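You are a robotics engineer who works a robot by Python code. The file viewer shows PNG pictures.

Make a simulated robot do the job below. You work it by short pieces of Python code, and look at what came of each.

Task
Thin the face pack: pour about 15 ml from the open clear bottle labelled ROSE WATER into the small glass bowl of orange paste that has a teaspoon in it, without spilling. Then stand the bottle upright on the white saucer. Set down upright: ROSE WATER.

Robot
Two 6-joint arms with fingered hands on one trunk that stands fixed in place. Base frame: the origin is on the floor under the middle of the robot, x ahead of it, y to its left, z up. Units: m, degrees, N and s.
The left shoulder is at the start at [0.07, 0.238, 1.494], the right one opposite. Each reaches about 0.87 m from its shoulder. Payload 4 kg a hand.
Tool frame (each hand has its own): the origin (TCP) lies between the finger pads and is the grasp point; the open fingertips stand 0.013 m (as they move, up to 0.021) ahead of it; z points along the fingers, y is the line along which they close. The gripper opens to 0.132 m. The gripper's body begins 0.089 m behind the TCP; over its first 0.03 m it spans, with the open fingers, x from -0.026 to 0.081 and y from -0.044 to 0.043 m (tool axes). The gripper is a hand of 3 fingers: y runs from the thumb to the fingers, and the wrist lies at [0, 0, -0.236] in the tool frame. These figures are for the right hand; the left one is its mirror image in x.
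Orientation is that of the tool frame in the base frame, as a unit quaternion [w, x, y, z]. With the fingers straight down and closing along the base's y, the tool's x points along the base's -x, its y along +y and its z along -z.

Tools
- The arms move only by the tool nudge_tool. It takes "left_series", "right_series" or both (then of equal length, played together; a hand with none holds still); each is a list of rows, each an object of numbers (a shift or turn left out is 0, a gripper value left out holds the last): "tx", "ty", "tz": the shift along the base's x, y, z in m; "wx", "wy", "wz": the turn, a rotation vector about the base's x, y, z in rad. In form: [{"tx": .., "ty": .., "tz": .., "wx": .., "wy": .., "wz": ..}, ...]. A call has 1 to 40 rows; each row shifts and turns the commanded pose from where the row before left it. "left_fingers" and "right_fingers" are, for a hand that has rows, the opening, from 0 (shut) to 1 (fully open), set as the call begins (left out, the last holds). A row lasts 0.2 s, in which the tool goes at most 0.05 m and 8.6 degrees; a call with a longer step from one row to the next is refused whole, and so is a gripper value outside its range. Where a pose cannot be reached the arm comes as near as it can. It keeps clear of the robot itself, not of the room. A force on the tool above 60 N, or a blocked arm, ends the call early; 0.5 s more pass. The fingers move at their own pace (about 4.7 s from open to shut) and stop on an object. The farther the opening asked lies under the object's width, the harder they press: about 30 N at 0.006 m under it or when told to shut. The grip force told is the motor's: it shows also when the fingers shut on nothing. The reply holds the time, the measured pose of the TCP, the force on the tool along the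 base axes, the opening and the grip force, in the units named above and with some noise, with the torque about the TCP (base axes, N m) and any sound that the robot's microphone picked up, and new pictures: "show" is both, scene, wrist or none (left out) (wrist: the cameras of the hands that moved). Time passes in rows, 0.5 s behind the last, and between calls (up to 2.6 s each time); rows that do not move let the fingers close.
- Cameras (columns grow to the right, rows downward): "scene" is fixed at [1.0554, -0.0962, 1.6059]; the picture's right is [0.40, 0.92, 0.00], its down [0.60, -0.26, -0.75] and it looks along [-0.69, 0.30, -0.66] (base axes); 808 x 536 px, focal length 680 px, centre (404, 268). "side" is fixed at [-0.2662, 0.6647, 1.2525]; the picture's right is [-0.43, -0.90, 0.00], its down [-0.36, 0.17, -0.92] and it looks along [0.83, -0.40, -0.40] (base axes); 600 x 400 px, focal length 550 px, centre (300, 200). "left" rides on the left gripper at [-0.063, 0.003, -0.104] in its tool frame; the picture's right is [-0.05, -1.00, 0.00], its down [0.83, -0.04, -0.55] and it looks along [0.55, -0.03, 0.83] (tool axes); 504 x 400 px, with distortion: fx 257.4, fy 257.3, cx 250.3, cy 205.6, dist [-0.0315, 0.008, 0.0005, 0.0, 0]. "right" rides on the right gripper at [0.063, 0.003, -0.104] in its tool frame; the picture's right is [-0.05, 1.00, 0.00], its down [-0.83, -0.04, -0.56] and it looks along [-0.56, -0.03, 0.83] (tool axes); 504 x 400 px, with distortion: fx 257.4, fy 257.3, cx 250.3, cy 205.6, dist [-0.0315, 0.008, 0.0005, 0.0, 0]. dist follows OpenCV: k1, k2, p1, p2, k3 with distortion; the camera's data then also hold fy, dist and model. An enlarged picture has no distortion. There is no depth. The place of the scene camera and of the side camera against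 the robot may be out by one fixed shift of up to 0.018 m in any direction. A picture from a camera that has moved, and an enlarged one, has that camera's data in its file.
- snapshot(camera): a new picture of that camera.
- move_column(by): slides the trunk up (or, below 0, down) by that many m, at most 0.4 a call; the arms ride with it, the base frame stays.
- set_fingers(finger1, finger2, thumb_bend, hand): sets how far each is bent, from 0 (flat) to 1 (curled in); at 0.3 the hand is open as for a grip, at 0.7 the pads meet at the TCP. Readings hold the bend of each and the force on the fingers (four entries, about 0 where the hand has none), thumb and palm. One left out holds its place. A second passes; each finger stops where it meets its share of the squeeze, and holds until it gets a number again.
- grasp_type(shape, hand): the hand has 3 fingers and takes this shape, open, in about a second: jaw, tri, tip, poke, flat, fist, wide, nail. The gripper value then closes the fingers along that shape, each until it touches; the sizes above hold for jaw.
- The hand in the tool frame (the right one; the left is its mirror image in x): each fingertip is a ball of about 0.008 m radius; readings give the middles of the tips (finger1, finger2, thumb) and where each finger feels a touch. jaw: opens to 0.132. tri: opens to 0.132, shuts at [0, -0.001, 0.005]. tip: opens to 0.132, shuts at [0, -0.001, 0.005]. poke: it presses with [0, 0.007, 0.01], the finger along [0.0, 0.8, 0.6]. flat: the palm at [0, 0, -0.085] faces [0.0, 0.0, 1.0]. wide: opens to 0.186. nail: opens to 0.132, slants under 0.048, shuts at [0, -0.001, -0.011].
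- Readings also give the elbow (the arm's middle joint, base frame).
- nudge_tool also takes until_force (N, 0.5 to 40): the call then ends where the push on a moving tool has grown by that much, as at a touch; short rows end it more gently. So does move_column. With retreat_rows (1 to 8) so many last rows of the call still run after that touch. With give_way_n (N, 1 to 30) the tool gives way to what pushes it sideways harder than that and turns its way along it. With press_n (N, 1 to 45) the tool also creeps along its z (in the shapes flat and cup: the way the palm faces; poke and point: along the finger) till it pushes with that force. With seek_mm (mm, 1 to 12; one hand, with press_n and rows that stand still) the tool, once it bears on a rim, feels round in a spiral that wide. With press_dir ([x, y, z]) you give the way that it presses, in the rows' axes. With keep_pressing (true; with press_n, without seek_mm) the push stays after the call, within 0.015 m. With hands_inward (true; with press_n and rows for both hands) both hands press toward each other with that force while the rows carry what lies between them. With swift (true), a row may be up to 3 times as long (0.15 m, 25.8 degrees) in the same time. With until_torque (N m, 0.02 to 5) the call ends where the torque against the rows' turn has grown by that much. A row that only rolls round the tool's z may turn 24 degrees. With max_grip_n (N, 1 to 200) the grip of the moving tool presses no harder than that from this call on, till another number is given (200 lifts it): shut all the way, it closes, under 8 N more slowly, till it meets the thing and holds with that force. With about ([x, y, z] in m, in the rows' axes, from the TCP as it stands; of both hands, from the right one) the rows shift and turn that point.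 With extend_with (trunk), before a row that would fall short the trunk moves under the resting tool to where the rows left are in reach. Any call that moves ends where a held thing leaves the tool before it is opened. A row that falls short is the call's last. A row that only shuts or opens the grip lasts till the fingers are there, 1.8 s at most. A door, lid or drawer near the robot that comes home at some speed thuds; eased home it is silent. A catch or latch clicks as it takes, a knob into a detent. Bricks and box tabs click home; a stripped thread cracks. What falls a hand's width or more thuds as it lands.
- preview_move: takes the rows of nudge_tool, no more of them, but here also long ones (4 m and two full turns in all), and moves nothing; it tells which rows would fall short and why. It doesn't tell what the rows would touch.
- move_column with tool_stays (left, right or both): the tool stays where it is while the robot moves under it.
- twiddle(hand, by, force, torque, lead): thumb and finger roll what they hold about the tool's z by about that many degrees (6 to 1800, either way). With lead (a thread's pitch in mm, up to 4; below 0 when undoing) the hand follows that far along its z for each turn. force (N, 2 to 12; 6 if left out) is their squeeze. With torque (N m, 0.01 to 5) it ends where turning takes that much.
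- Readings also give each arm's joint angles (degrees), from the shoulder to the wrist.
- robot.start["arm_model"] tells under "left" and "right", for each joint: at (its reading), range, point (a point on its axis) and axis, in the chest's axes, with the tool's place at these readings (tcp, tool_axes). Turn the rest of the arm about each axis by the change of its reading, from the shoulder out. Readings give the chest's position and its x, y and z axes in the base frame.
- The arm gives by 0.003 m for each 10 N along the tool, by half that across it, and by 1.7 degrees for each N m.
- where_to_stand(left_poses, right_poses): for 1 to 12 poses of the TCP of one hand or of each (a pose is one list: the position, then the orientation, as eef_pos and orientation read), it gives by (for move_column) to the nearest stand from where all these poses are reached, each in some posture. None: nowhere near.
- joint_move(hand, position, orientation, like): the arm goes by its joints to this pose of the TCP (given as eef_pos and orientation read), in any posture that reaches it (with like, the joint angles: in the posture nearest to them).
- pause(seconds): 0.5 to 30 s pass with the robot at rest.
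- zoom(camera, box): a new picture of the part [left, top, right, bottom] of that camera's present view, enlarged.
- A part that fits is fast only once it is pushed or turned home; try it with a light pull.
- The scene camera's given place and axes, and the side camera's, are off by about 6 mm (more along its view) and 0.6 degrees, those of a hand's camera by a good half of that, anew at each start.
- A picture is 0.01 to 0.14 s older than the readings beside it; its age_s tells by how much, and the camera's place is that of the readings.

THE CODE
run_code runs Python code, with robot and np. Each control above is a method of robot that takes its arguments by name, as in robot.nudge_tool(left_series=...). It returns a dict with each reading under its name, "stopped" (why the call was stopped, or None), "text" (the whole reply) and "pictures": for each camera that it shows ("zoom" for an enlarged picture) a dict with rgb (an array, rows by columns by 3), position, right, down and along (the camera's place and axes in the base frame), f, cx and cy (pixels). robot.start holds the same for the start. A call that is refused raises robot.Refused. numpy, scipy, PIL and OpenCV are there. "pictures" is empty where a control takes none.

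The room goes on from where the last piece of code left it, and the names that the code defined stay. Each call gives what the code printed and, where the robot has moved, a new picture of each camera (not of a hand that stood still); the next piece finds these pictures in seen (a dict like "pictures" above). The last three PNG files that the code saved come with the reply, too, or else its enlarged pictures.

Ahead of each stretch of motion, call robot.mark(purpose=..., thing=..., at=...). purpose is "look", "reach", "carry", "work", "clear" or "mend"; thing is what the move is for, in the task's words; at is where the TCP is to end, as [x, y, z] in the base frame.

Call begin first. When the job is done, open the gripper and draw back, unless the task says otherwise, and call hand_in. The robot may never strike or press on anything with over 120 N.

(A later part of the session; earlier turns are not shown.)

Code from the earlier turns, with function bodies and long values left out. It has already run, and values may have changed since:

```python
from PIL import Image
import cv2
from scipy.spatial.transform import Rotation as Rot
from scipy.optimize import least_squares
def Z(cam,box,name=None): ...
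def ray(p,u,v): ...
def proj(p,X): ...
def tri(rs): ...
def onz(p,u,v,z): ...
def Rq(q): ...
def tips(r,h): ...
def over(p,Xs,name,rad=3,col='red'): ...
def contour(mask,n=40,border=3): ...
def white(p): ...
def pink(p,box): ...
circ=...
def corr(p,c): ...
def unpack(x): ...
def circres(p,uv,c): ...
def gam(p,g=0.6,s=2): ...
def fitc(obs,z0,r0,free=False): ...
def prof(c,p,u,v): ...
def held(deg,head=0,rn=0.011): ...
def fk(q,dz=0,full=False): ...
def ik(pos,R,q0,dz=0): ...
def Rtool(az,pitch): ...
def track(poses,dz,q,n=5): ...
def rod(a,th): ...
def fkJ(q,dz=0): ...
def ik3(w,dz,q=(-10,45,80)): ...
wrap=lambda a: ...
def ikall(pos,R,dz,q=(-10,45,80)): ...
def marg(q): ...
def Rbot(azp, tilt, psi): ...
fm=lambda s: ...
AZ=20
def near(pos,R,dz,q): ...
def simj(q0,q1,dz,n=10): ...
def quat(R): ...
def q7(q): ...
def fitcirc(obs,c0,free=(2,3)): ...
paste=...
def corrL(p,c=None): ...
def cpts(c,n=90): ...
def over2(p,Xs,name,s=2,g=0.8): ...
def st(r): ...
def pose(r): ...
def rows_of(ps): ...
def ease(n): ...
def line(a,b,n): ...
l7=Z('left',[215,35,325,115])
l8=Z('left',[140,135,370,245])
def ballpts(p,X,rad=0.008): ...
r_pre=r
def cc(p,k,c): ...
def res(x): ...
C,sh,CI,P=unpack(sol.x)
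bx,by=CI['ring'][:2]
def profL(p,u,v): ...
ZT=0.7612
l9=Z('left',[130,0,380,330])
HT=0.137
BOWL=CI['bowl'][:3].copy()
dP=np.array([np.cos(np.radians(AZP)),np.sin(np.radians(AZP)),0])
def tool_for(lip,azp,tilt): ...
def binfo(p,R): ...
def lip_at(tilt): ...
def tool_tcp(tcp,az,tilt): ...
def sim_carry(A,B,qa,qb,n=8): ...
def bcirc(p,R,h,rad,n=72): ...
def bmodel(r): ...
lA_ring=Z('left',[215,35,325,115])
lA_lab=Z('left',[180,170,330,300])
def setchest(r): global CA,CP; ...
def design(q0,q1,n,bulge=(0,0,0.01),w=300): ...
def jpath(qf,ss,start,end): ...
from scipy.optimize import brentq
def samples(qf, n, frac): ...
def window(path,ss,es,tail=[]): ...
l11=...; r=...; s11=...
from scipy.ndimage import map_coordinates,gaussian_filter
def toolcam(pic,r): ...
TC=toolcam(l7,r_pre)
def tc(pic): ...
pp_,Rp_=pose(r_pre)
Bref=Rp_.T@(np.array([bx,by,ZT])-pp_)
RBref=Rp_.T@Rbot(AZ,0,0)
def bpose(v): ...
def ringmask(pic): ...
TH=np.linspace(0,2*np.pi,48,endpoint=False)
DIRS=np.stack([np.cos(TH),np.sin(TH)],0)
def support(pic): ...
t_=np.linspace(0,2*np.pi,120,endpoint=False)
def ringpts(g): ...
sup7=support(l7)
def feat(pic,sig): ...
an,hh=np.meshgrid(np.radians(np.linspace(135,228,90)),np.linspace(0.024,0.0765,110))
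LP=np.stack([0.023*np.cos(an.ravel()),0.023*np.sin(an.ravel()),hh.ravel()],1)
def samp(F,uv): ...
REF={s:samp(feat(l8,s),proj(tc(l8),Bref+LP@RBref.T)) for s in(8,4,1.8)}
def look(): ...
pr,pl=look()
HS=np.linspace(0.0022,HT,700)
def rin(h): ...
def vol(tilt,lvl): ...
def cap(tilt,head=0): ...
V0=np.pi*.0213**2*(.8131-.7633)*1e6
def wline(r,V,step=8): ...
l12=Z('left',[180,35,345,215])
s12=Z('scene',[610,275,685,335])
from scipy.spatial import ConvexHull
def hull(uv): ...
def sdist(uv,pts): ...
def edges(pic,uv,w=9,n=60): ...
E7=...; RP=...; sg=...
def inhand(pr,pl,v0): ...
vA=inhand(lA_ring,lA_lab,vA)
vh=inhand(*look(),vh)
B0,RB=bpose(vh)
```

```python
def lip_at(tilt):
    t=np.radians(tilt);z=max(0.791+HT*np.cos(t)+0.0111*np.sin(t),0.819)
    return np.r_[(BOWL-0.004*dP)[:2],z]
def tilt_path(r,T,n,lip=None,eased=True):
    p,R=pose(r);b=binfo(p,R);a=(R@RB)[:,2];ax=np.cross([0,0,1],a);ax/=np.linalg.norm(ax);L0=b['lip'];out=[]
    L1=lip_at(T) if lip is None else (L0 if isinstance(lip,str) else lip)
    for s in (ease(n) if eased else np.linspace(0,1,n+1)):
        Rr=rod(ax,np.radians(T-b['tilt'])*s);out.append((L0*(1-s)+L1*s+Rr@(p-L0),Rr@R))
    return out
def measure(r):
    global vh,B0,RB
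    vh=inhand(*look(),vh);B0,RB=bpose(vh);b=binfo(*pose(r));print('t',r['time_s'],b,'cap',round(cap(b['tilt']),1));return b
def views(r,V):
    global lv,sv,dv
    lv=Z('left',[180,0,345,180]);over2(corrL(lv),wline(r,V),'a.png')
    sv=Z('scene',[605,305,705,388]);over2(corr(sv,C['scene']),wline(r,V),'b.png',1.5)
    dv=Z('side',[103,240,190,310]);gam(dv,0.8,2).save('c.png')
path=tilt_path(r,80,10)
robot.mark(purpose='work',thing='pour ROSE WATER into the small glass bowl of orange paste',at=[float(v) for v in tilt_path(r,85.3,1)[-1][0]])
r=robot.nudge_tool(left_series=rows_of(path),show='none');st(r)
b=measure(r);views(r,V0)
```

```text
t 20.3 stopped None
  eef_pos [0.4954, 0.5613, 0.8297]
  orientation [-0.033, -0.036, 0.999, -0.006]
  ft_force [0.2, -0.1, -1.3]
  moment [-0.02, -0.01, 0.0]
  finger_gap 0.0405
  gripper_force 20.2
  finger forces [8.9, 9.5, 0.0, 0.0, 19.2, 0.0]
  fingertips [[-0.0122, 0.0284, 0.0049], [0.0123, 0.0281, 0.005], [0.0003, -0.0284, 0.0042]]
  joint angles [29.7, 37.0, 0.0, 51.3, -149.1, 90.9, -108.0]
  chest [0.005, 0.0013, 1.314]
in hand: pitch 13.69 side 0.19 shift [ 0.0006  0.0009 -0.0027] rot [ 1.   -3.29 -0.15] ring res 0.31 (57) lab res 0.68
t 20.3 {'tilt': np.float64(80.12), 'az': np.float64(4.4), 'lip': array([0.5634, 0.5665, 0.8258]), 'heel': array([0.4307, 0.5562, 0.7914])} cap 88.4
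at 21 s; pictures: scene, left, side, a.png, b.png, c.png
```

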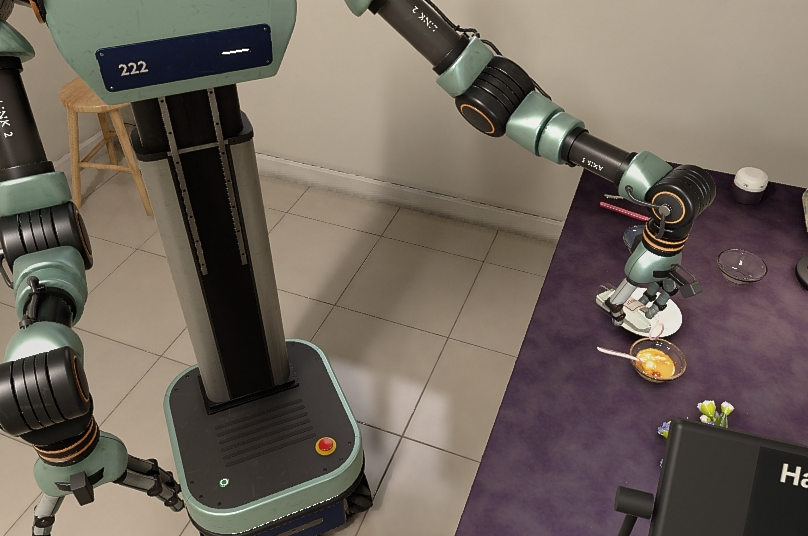

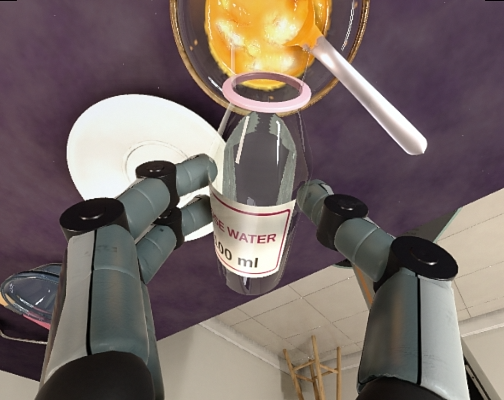

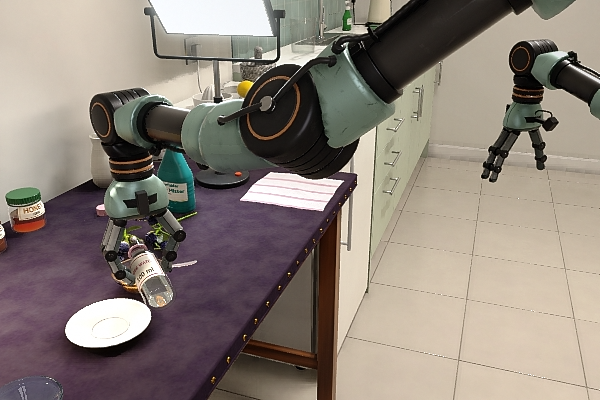

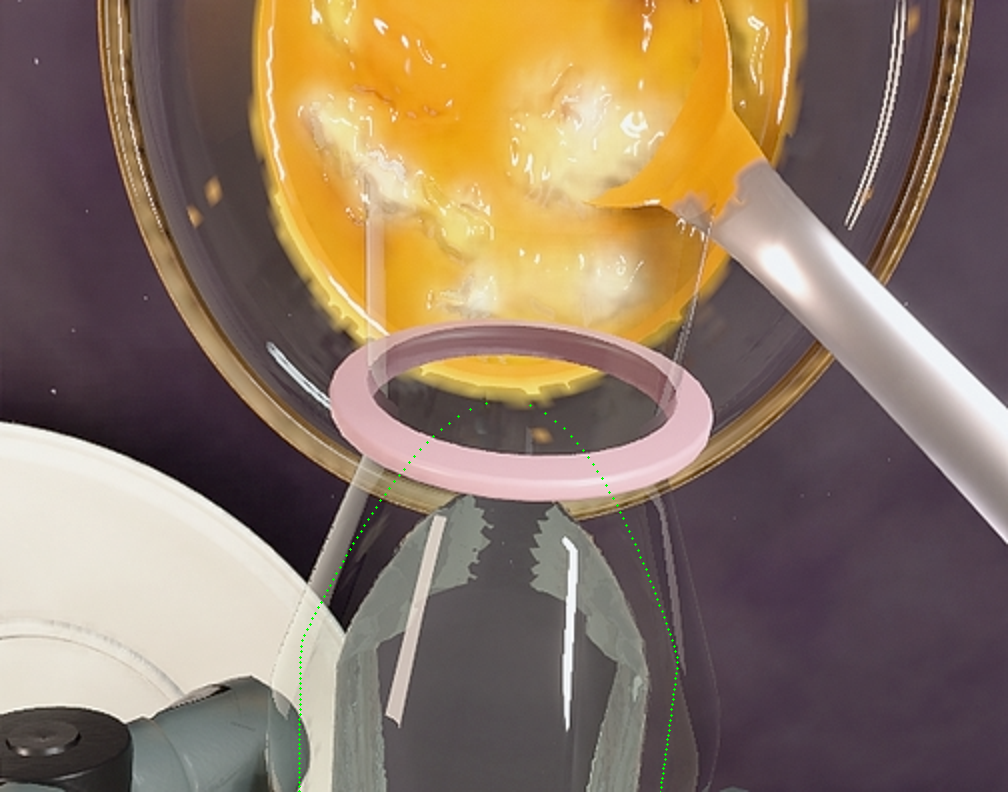

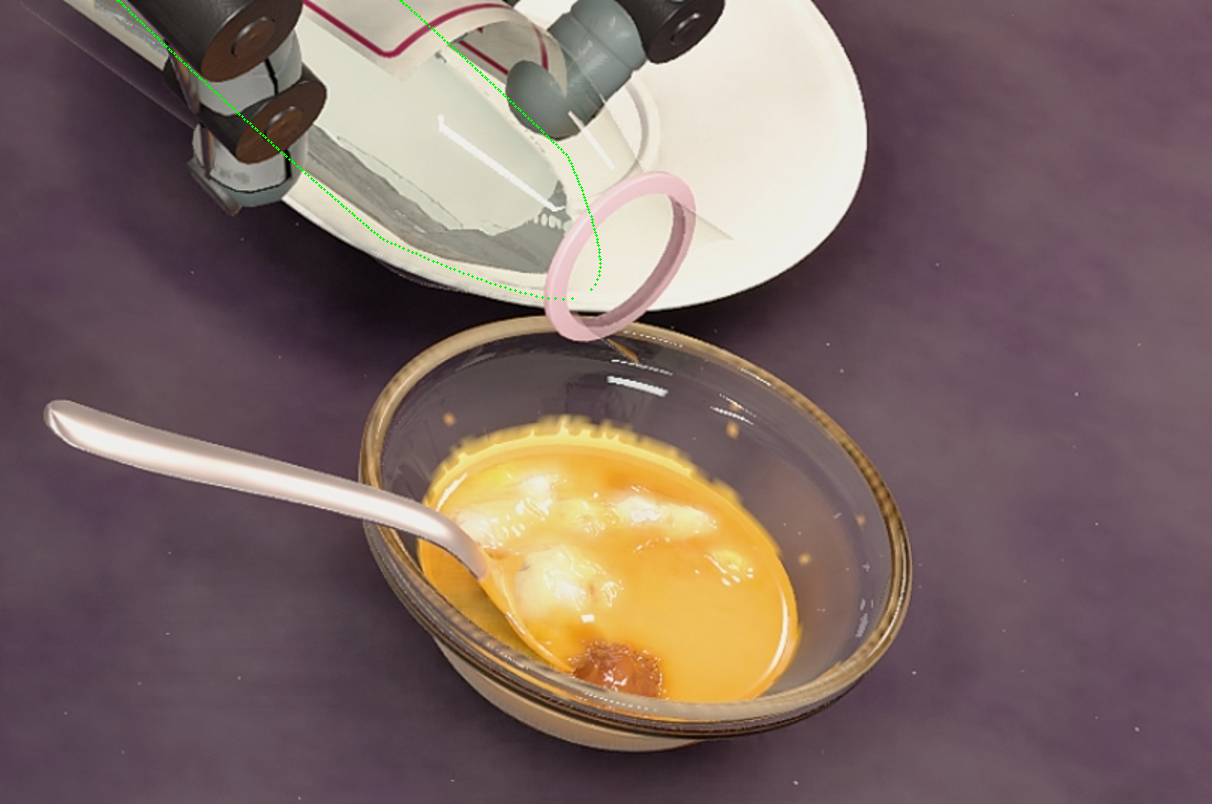

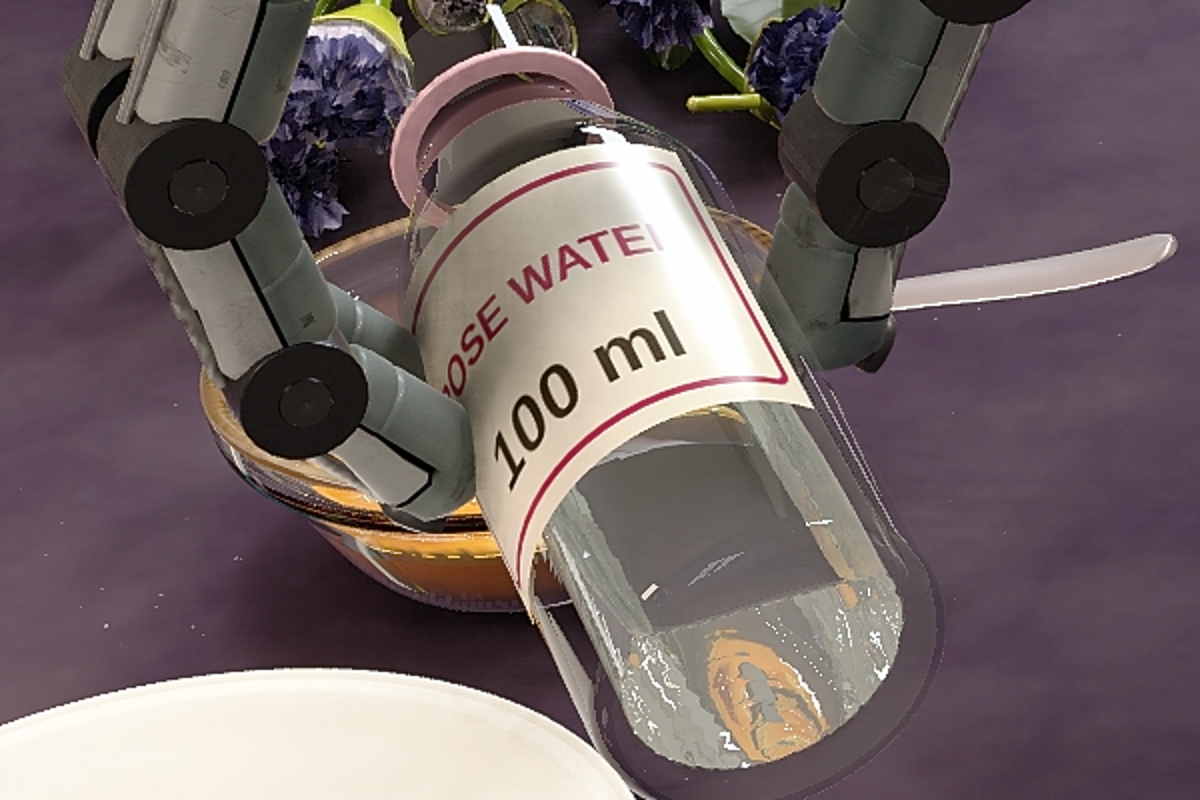

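```python
def views(r,V=None):
    global lv,sv,dv
    lv=Z('left',[170,0,370,160]);gam(lv,0.9,2).save('a.png')
    sv=Z('scene',[622,322,700,388]);gam(sv,0.8,1.5).save('b.png')
    dv=Z('side',[105,262,155,298]);gam(dv,0.8,1.5).save('c.png')
    hist.append((r,lv,sv,dv))
hist=[];views(r)
r=robot.nudge_tool(left_series=rows_of(tilt_path(r,83.3,6)),show='none');print(r['stopped'],r['left_ft_force'],r.get('sound'))
views(r);b=measure(r)
```

```text
None [-0.9, -0.4, -1.6] None
in hand: pitch 13.63 side 0.17 shift [ 0.0006  0.0009 -0.0027] rot [ 0.93 -3.23 -0.14] ring res 0.35 (60) lab res 0.69
t 22.5 {'tilt': np.float64(83.27), 'az': np.float64(4.4), 'lip': array([0.5623, 0.5678, 0.8191]), 'heel': array([0.428 , 0.5574, 0.792 ])} cap 68.1
at 23 s; pictures: scene, left, side, a.png, b.png, c.png
```

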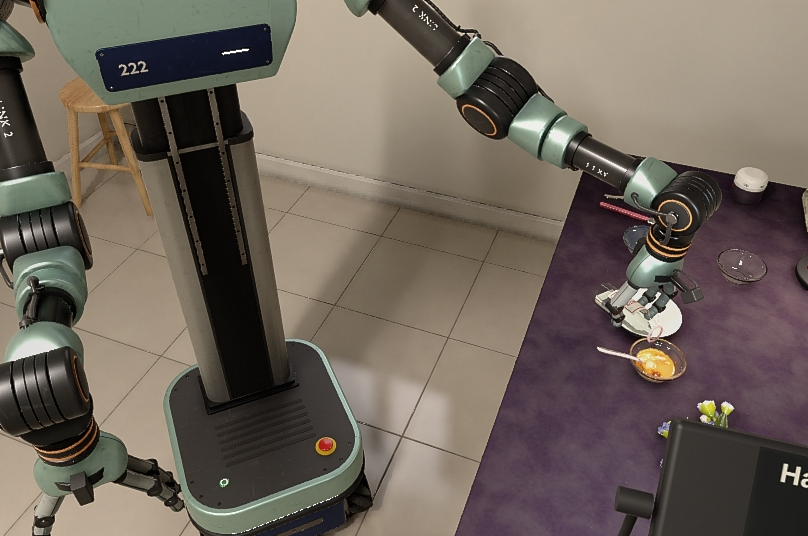

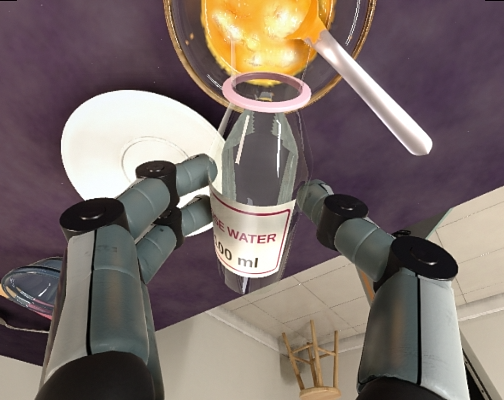

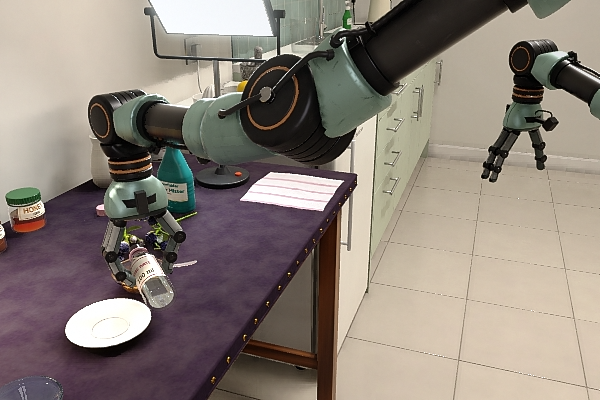

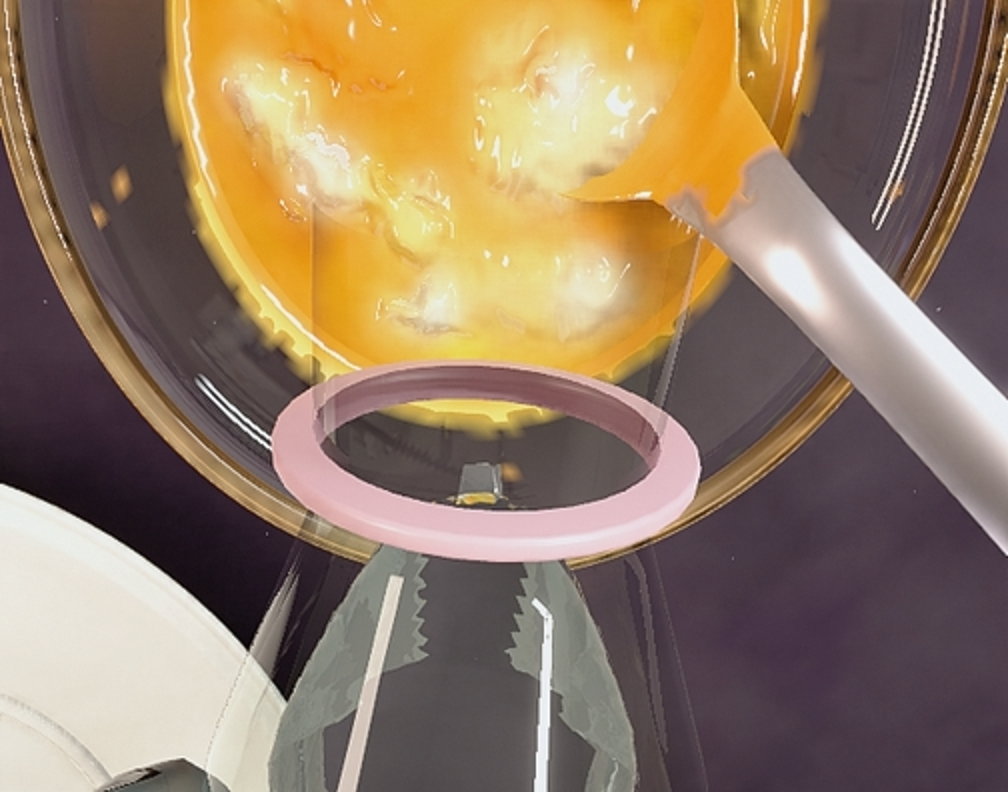

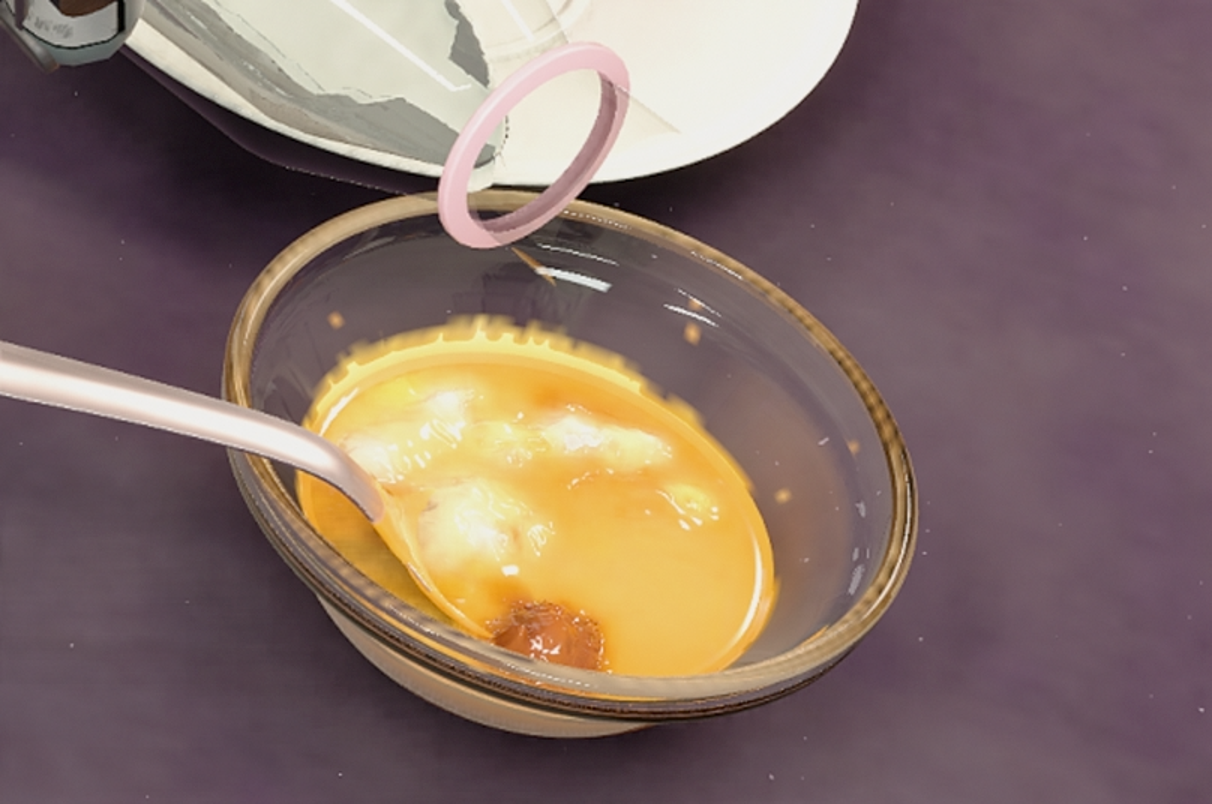

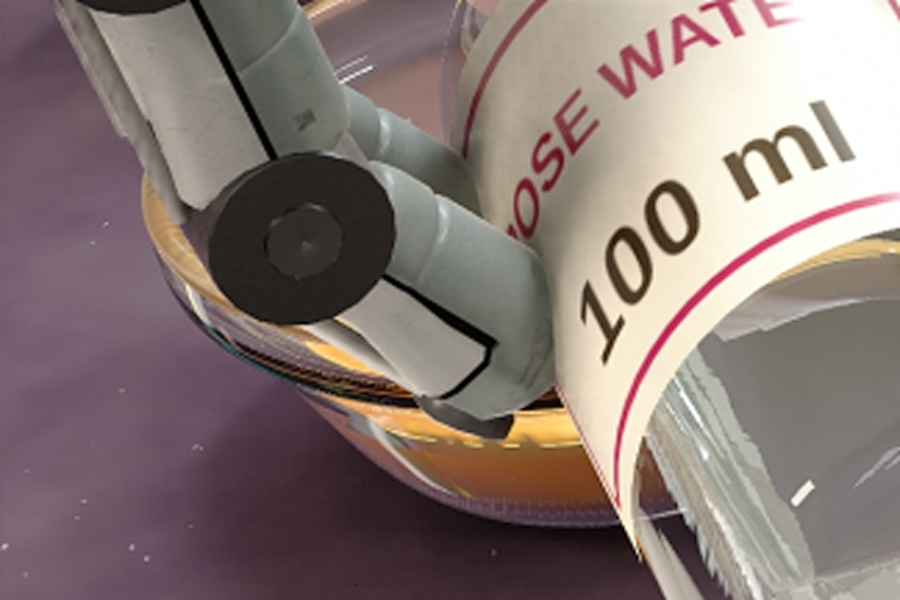

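```python
r=robot.nudge_tool(left_series=rows_of(tilt_path(r,84.6,3,'hold')),show='none');print(r['stopped'],r['left_ft_force'],r.get('sound'))
views(r);b=measure(r)
```

```text
None [0.3, 0.4, -2.2] None
in hand: pitch 13.57 side 0.20 shift [ 0.0006  0.0009 -0.0027] rot [ 1.   -3.17 -0.16] ring res 0.32 (54) lab res 0.70
t 24.2 {'tilt': np.float64(84.83), 'az': np.float64(4.6), 'lip': array([0.5631, 0.5658, 0.8193]), 'heel': array([0.4281, 0.555 , 0.7959])} cap 58.0
at 25 s; pictures: scene, side, a.png, b.png, c.png
```

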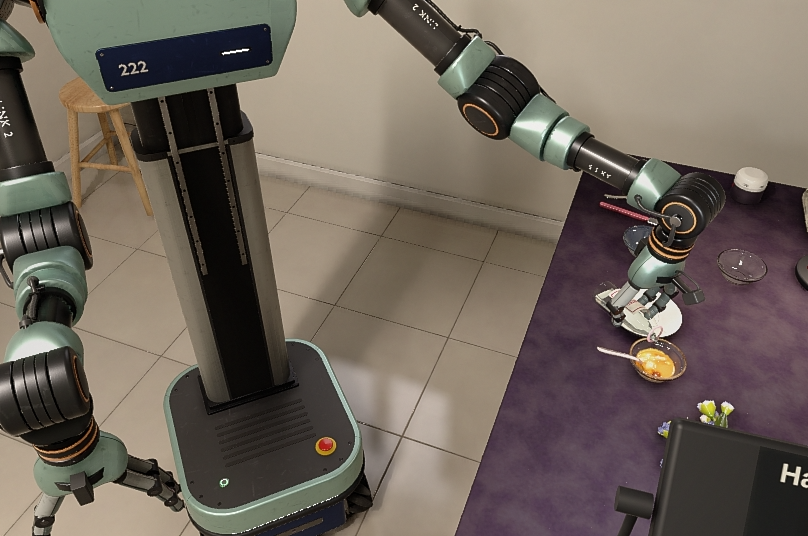

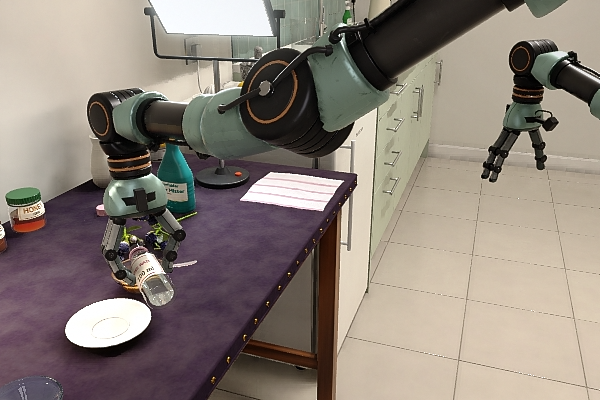

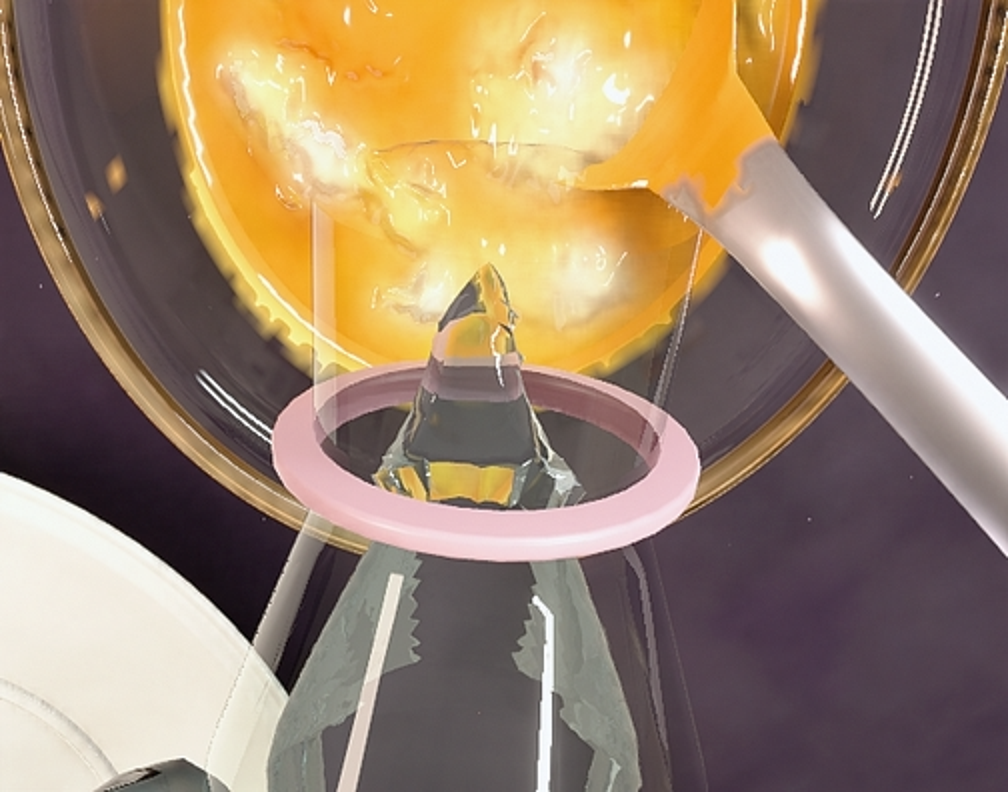

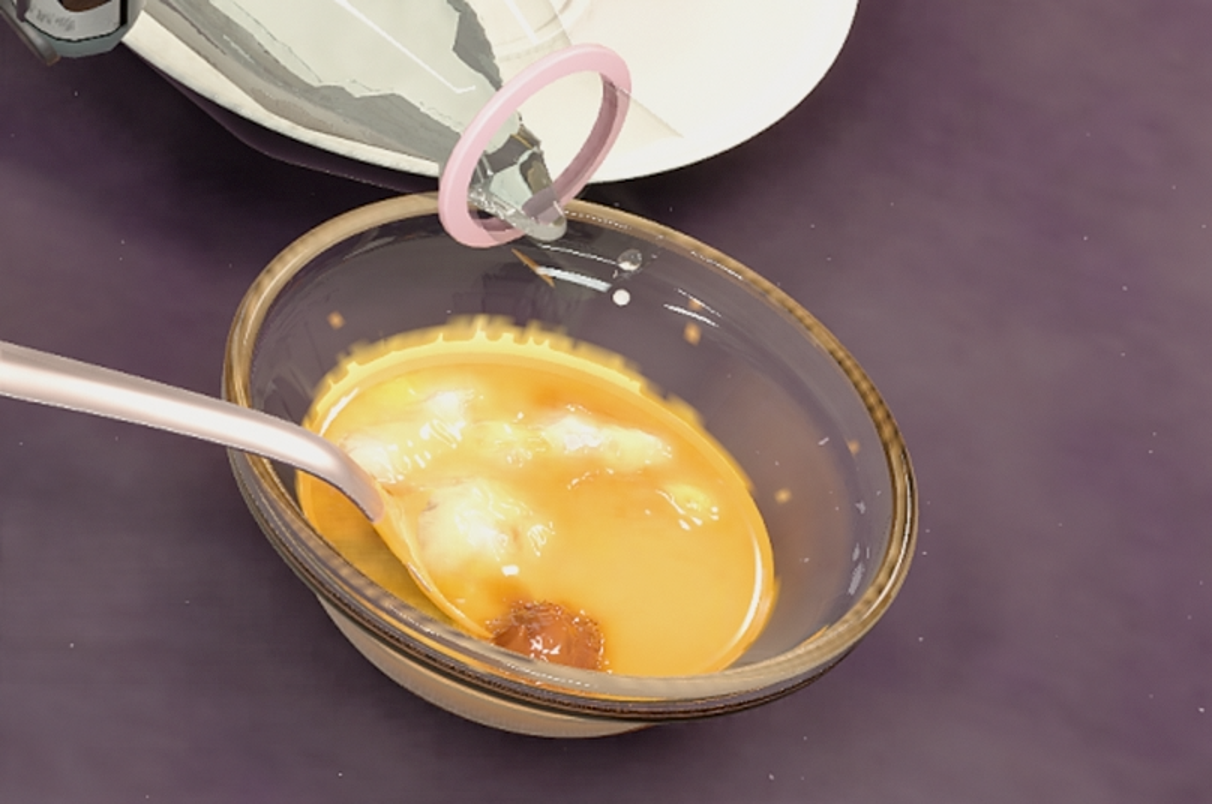

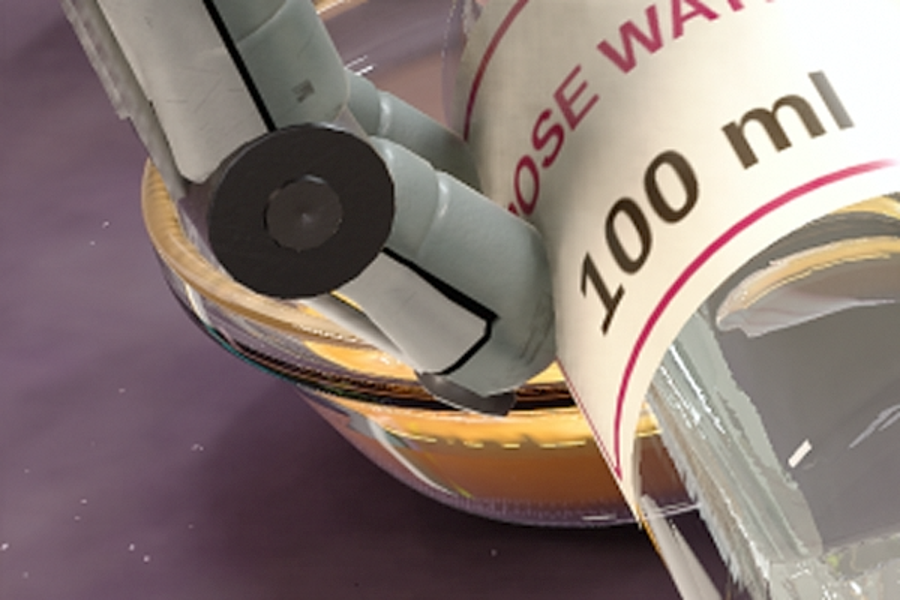

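```python
views(r);sv_a=sv
r=robot.nudge_tool(left_series=rows_of(tilt_path(r,86.3,3,'hold')),show='none');print(r['stopped'],r['left_ft_force'],r.get('sound'))
views(r);b=measure(r)
gam(sv_a,0.8,1.5).save('c.png')
```

```text
None [0.4, 0.3, -1.7] None
in hand: pitch 13.37 side 0.14 shift [ 0.0005  0.0005 -0.0026] rot [ 0.3  -2.97 -0.24] ring res 0.28 (58) lab res 0.66
t 25.9 {'tilt': np.float64(86.3), 'az': np.float64(4.6), 'lip': array([0.5621, 0.5644, 0.8173]), 'heel': array([0.4265, 0.5535, 0.7974])} cap 48.6
at 29 s; pictures: scene, side, a.png, b.png, c.png
```

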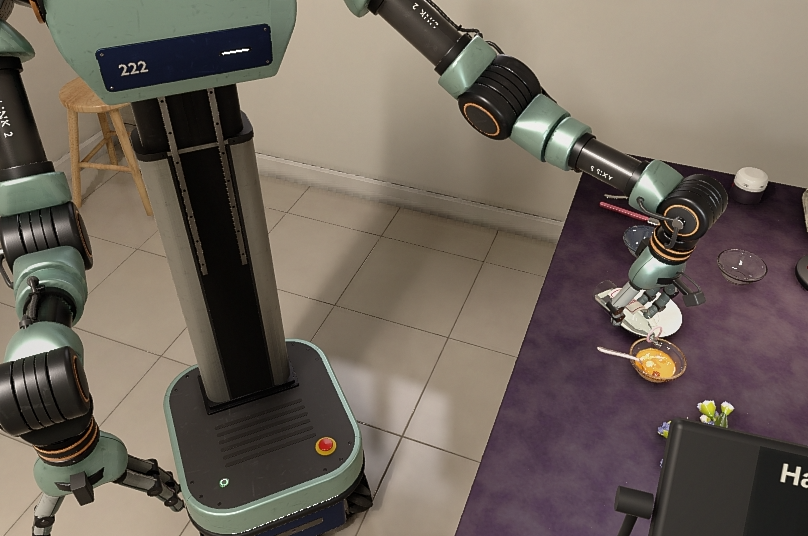

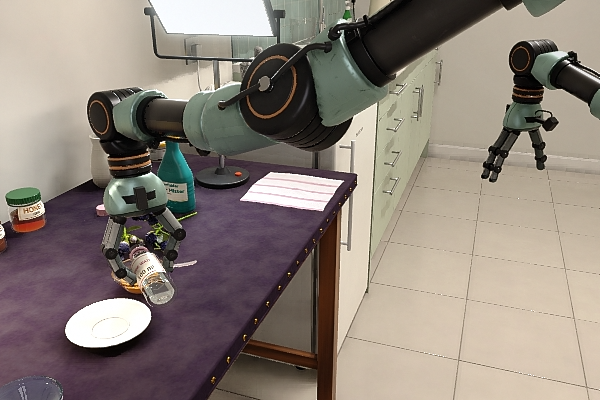

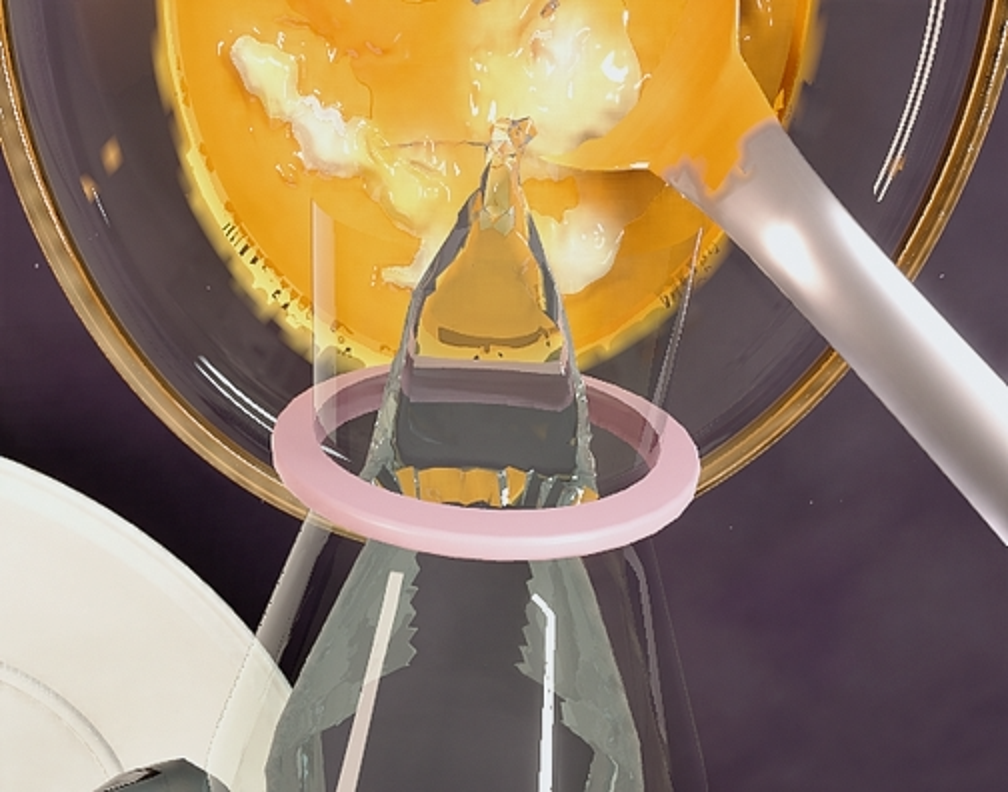

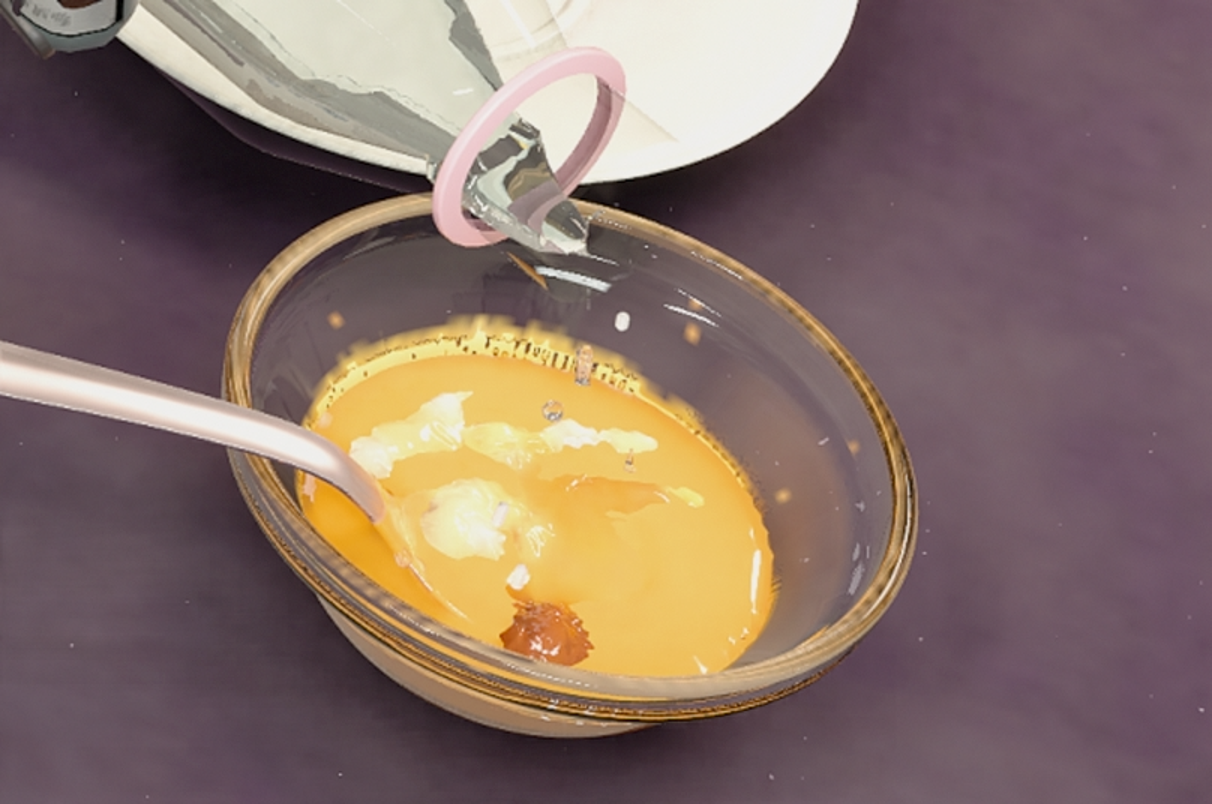

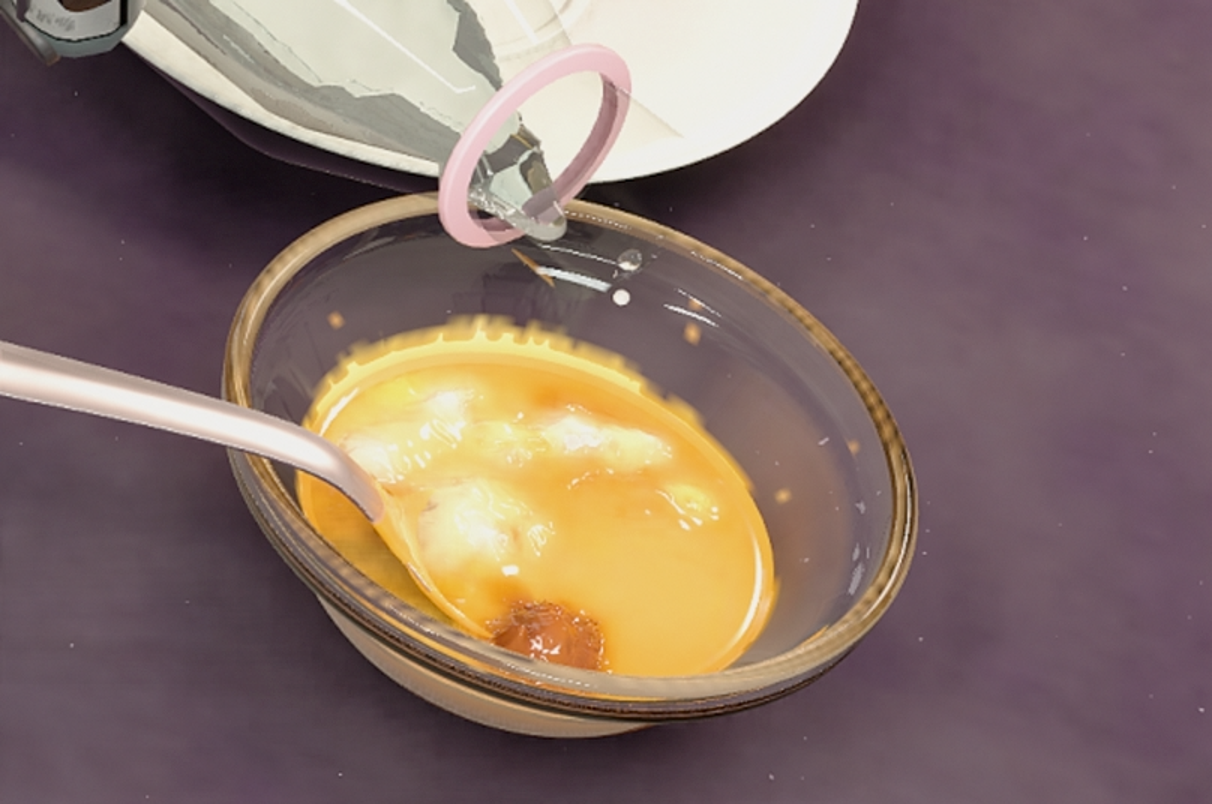

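```python
lv=Z('left',[170,0,370,160]);gam(lv,0.9,2).save('a.png')
sv=Z('scene',[622,322,700,388]);gam(sv,0.8,1.5).save('b.png')
hist.append((r,lv,sv,None))
```

```text
at 33 s; pictures: a.png, b.png
```

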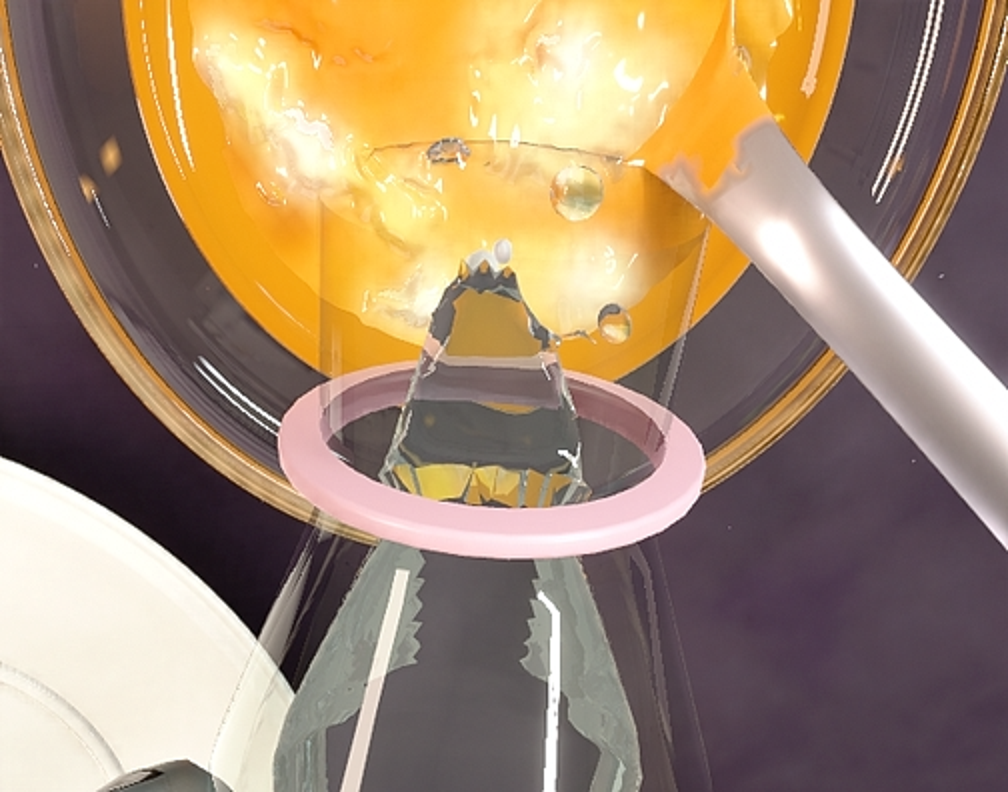

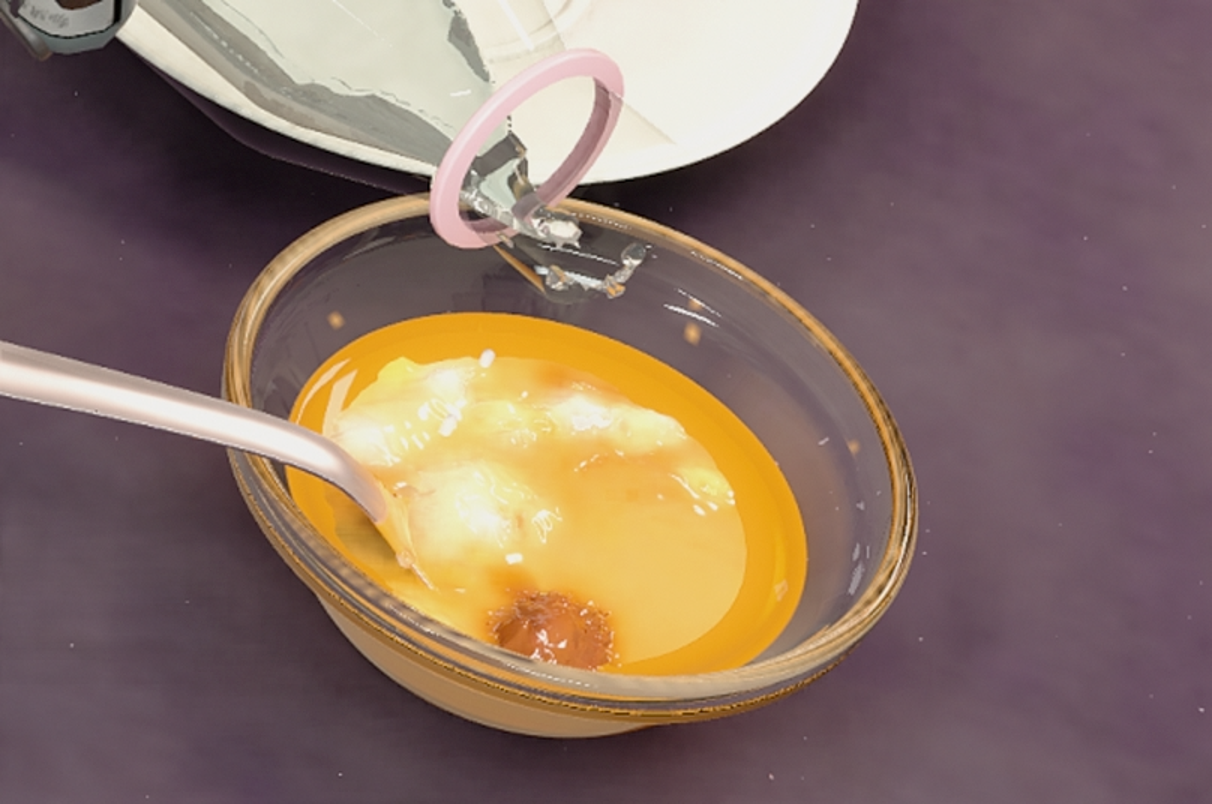

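```python
PC0,_=fitcirc(paste,[.566,.566,.775,.030],(0,1,2,3));print('paste0',PC0)
PC0s,_=fitcirc(paste[:1],PC0,(2,3));print('paste0 scene',PC0s)
def bowl_level(pic):
    a=cv2.GaussianBlur(pic['rgb'],(0,0),0.7).astype(float);q=corr(pic,C['scene']);F=a[...,0]-a[...,2]
    c=proj(q,np.r_[PC0[:2],0.778])[0];E=[]
    for ang in np.radians(np.r_[np.linspace(-152,30,40),180,175]):
        d=np.array([np.cos(ang),np.sin(ang)]);e=proj(q,cpts([*PC0[:2],0.7785,0.0325],720))-c
        r0=np.linalg.norm(e[np.argmax(e@d/np.linalg.norm(e,axis=1))]);s=np.arange(r0-14,r0+16,.25)
        g=np.convolve(np.gradient(samp(F,c+s[:,None]*d)),np.ones(5)/5,'same');k=np.argmin(g)
        if g[k]<-5:E.append(c+s[k]*d)
    E=np.array(E)
    so=least_squares(lambda v:circres(q,E,np.r_[PC0[:2],v])*5000,[.7785,.0325],x_scale=.01,loss='cauchy');z,rr=so.x
    V=np.pi/3*(z-PC0s[2])*(rr*rr+rr*PC0s[3]+PC0s[3]**2)*1e6
    print('level z %.4f r %.4f n %d res %.2f V %.1f'%(z,rr,len(E),np.median(np.abs(so.fun))/5,V));return V
Vprev=bowl_level(sv)
sv=Z('scene',[622,322,700,388]);Vb=bowl_level(sv);gam(sv,0.8,1.5).save('b.png')
if Vb>=13.3:
    r=robot.nudge_tool(left_series=rows_of(tilt_path(r,79,3)),show='none');print('tilted back',r['time_s'])
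    sv=Z('scene',[622,322,700,388]);Vb=bowl_level(sv);gam(sv,0.8,1.5).save('c.png')
```

```text
paste0 [0.5657 0.566  0.7756 0.0297]
paste0 scene [0.5657 0.566  0.7757 0.0296]
level z 0.7805 r 0.0328 n 41 res 0.03 V 14.7
level z 0.7808 r 0.0330 n 41 res 0.04 V 15.8
tilted back 37.9
level z 0.7809 r 0.0331 n 41 res 0.04 V 16.2
at 38 s; pictures: scene, left, side, b.png, c.png
```

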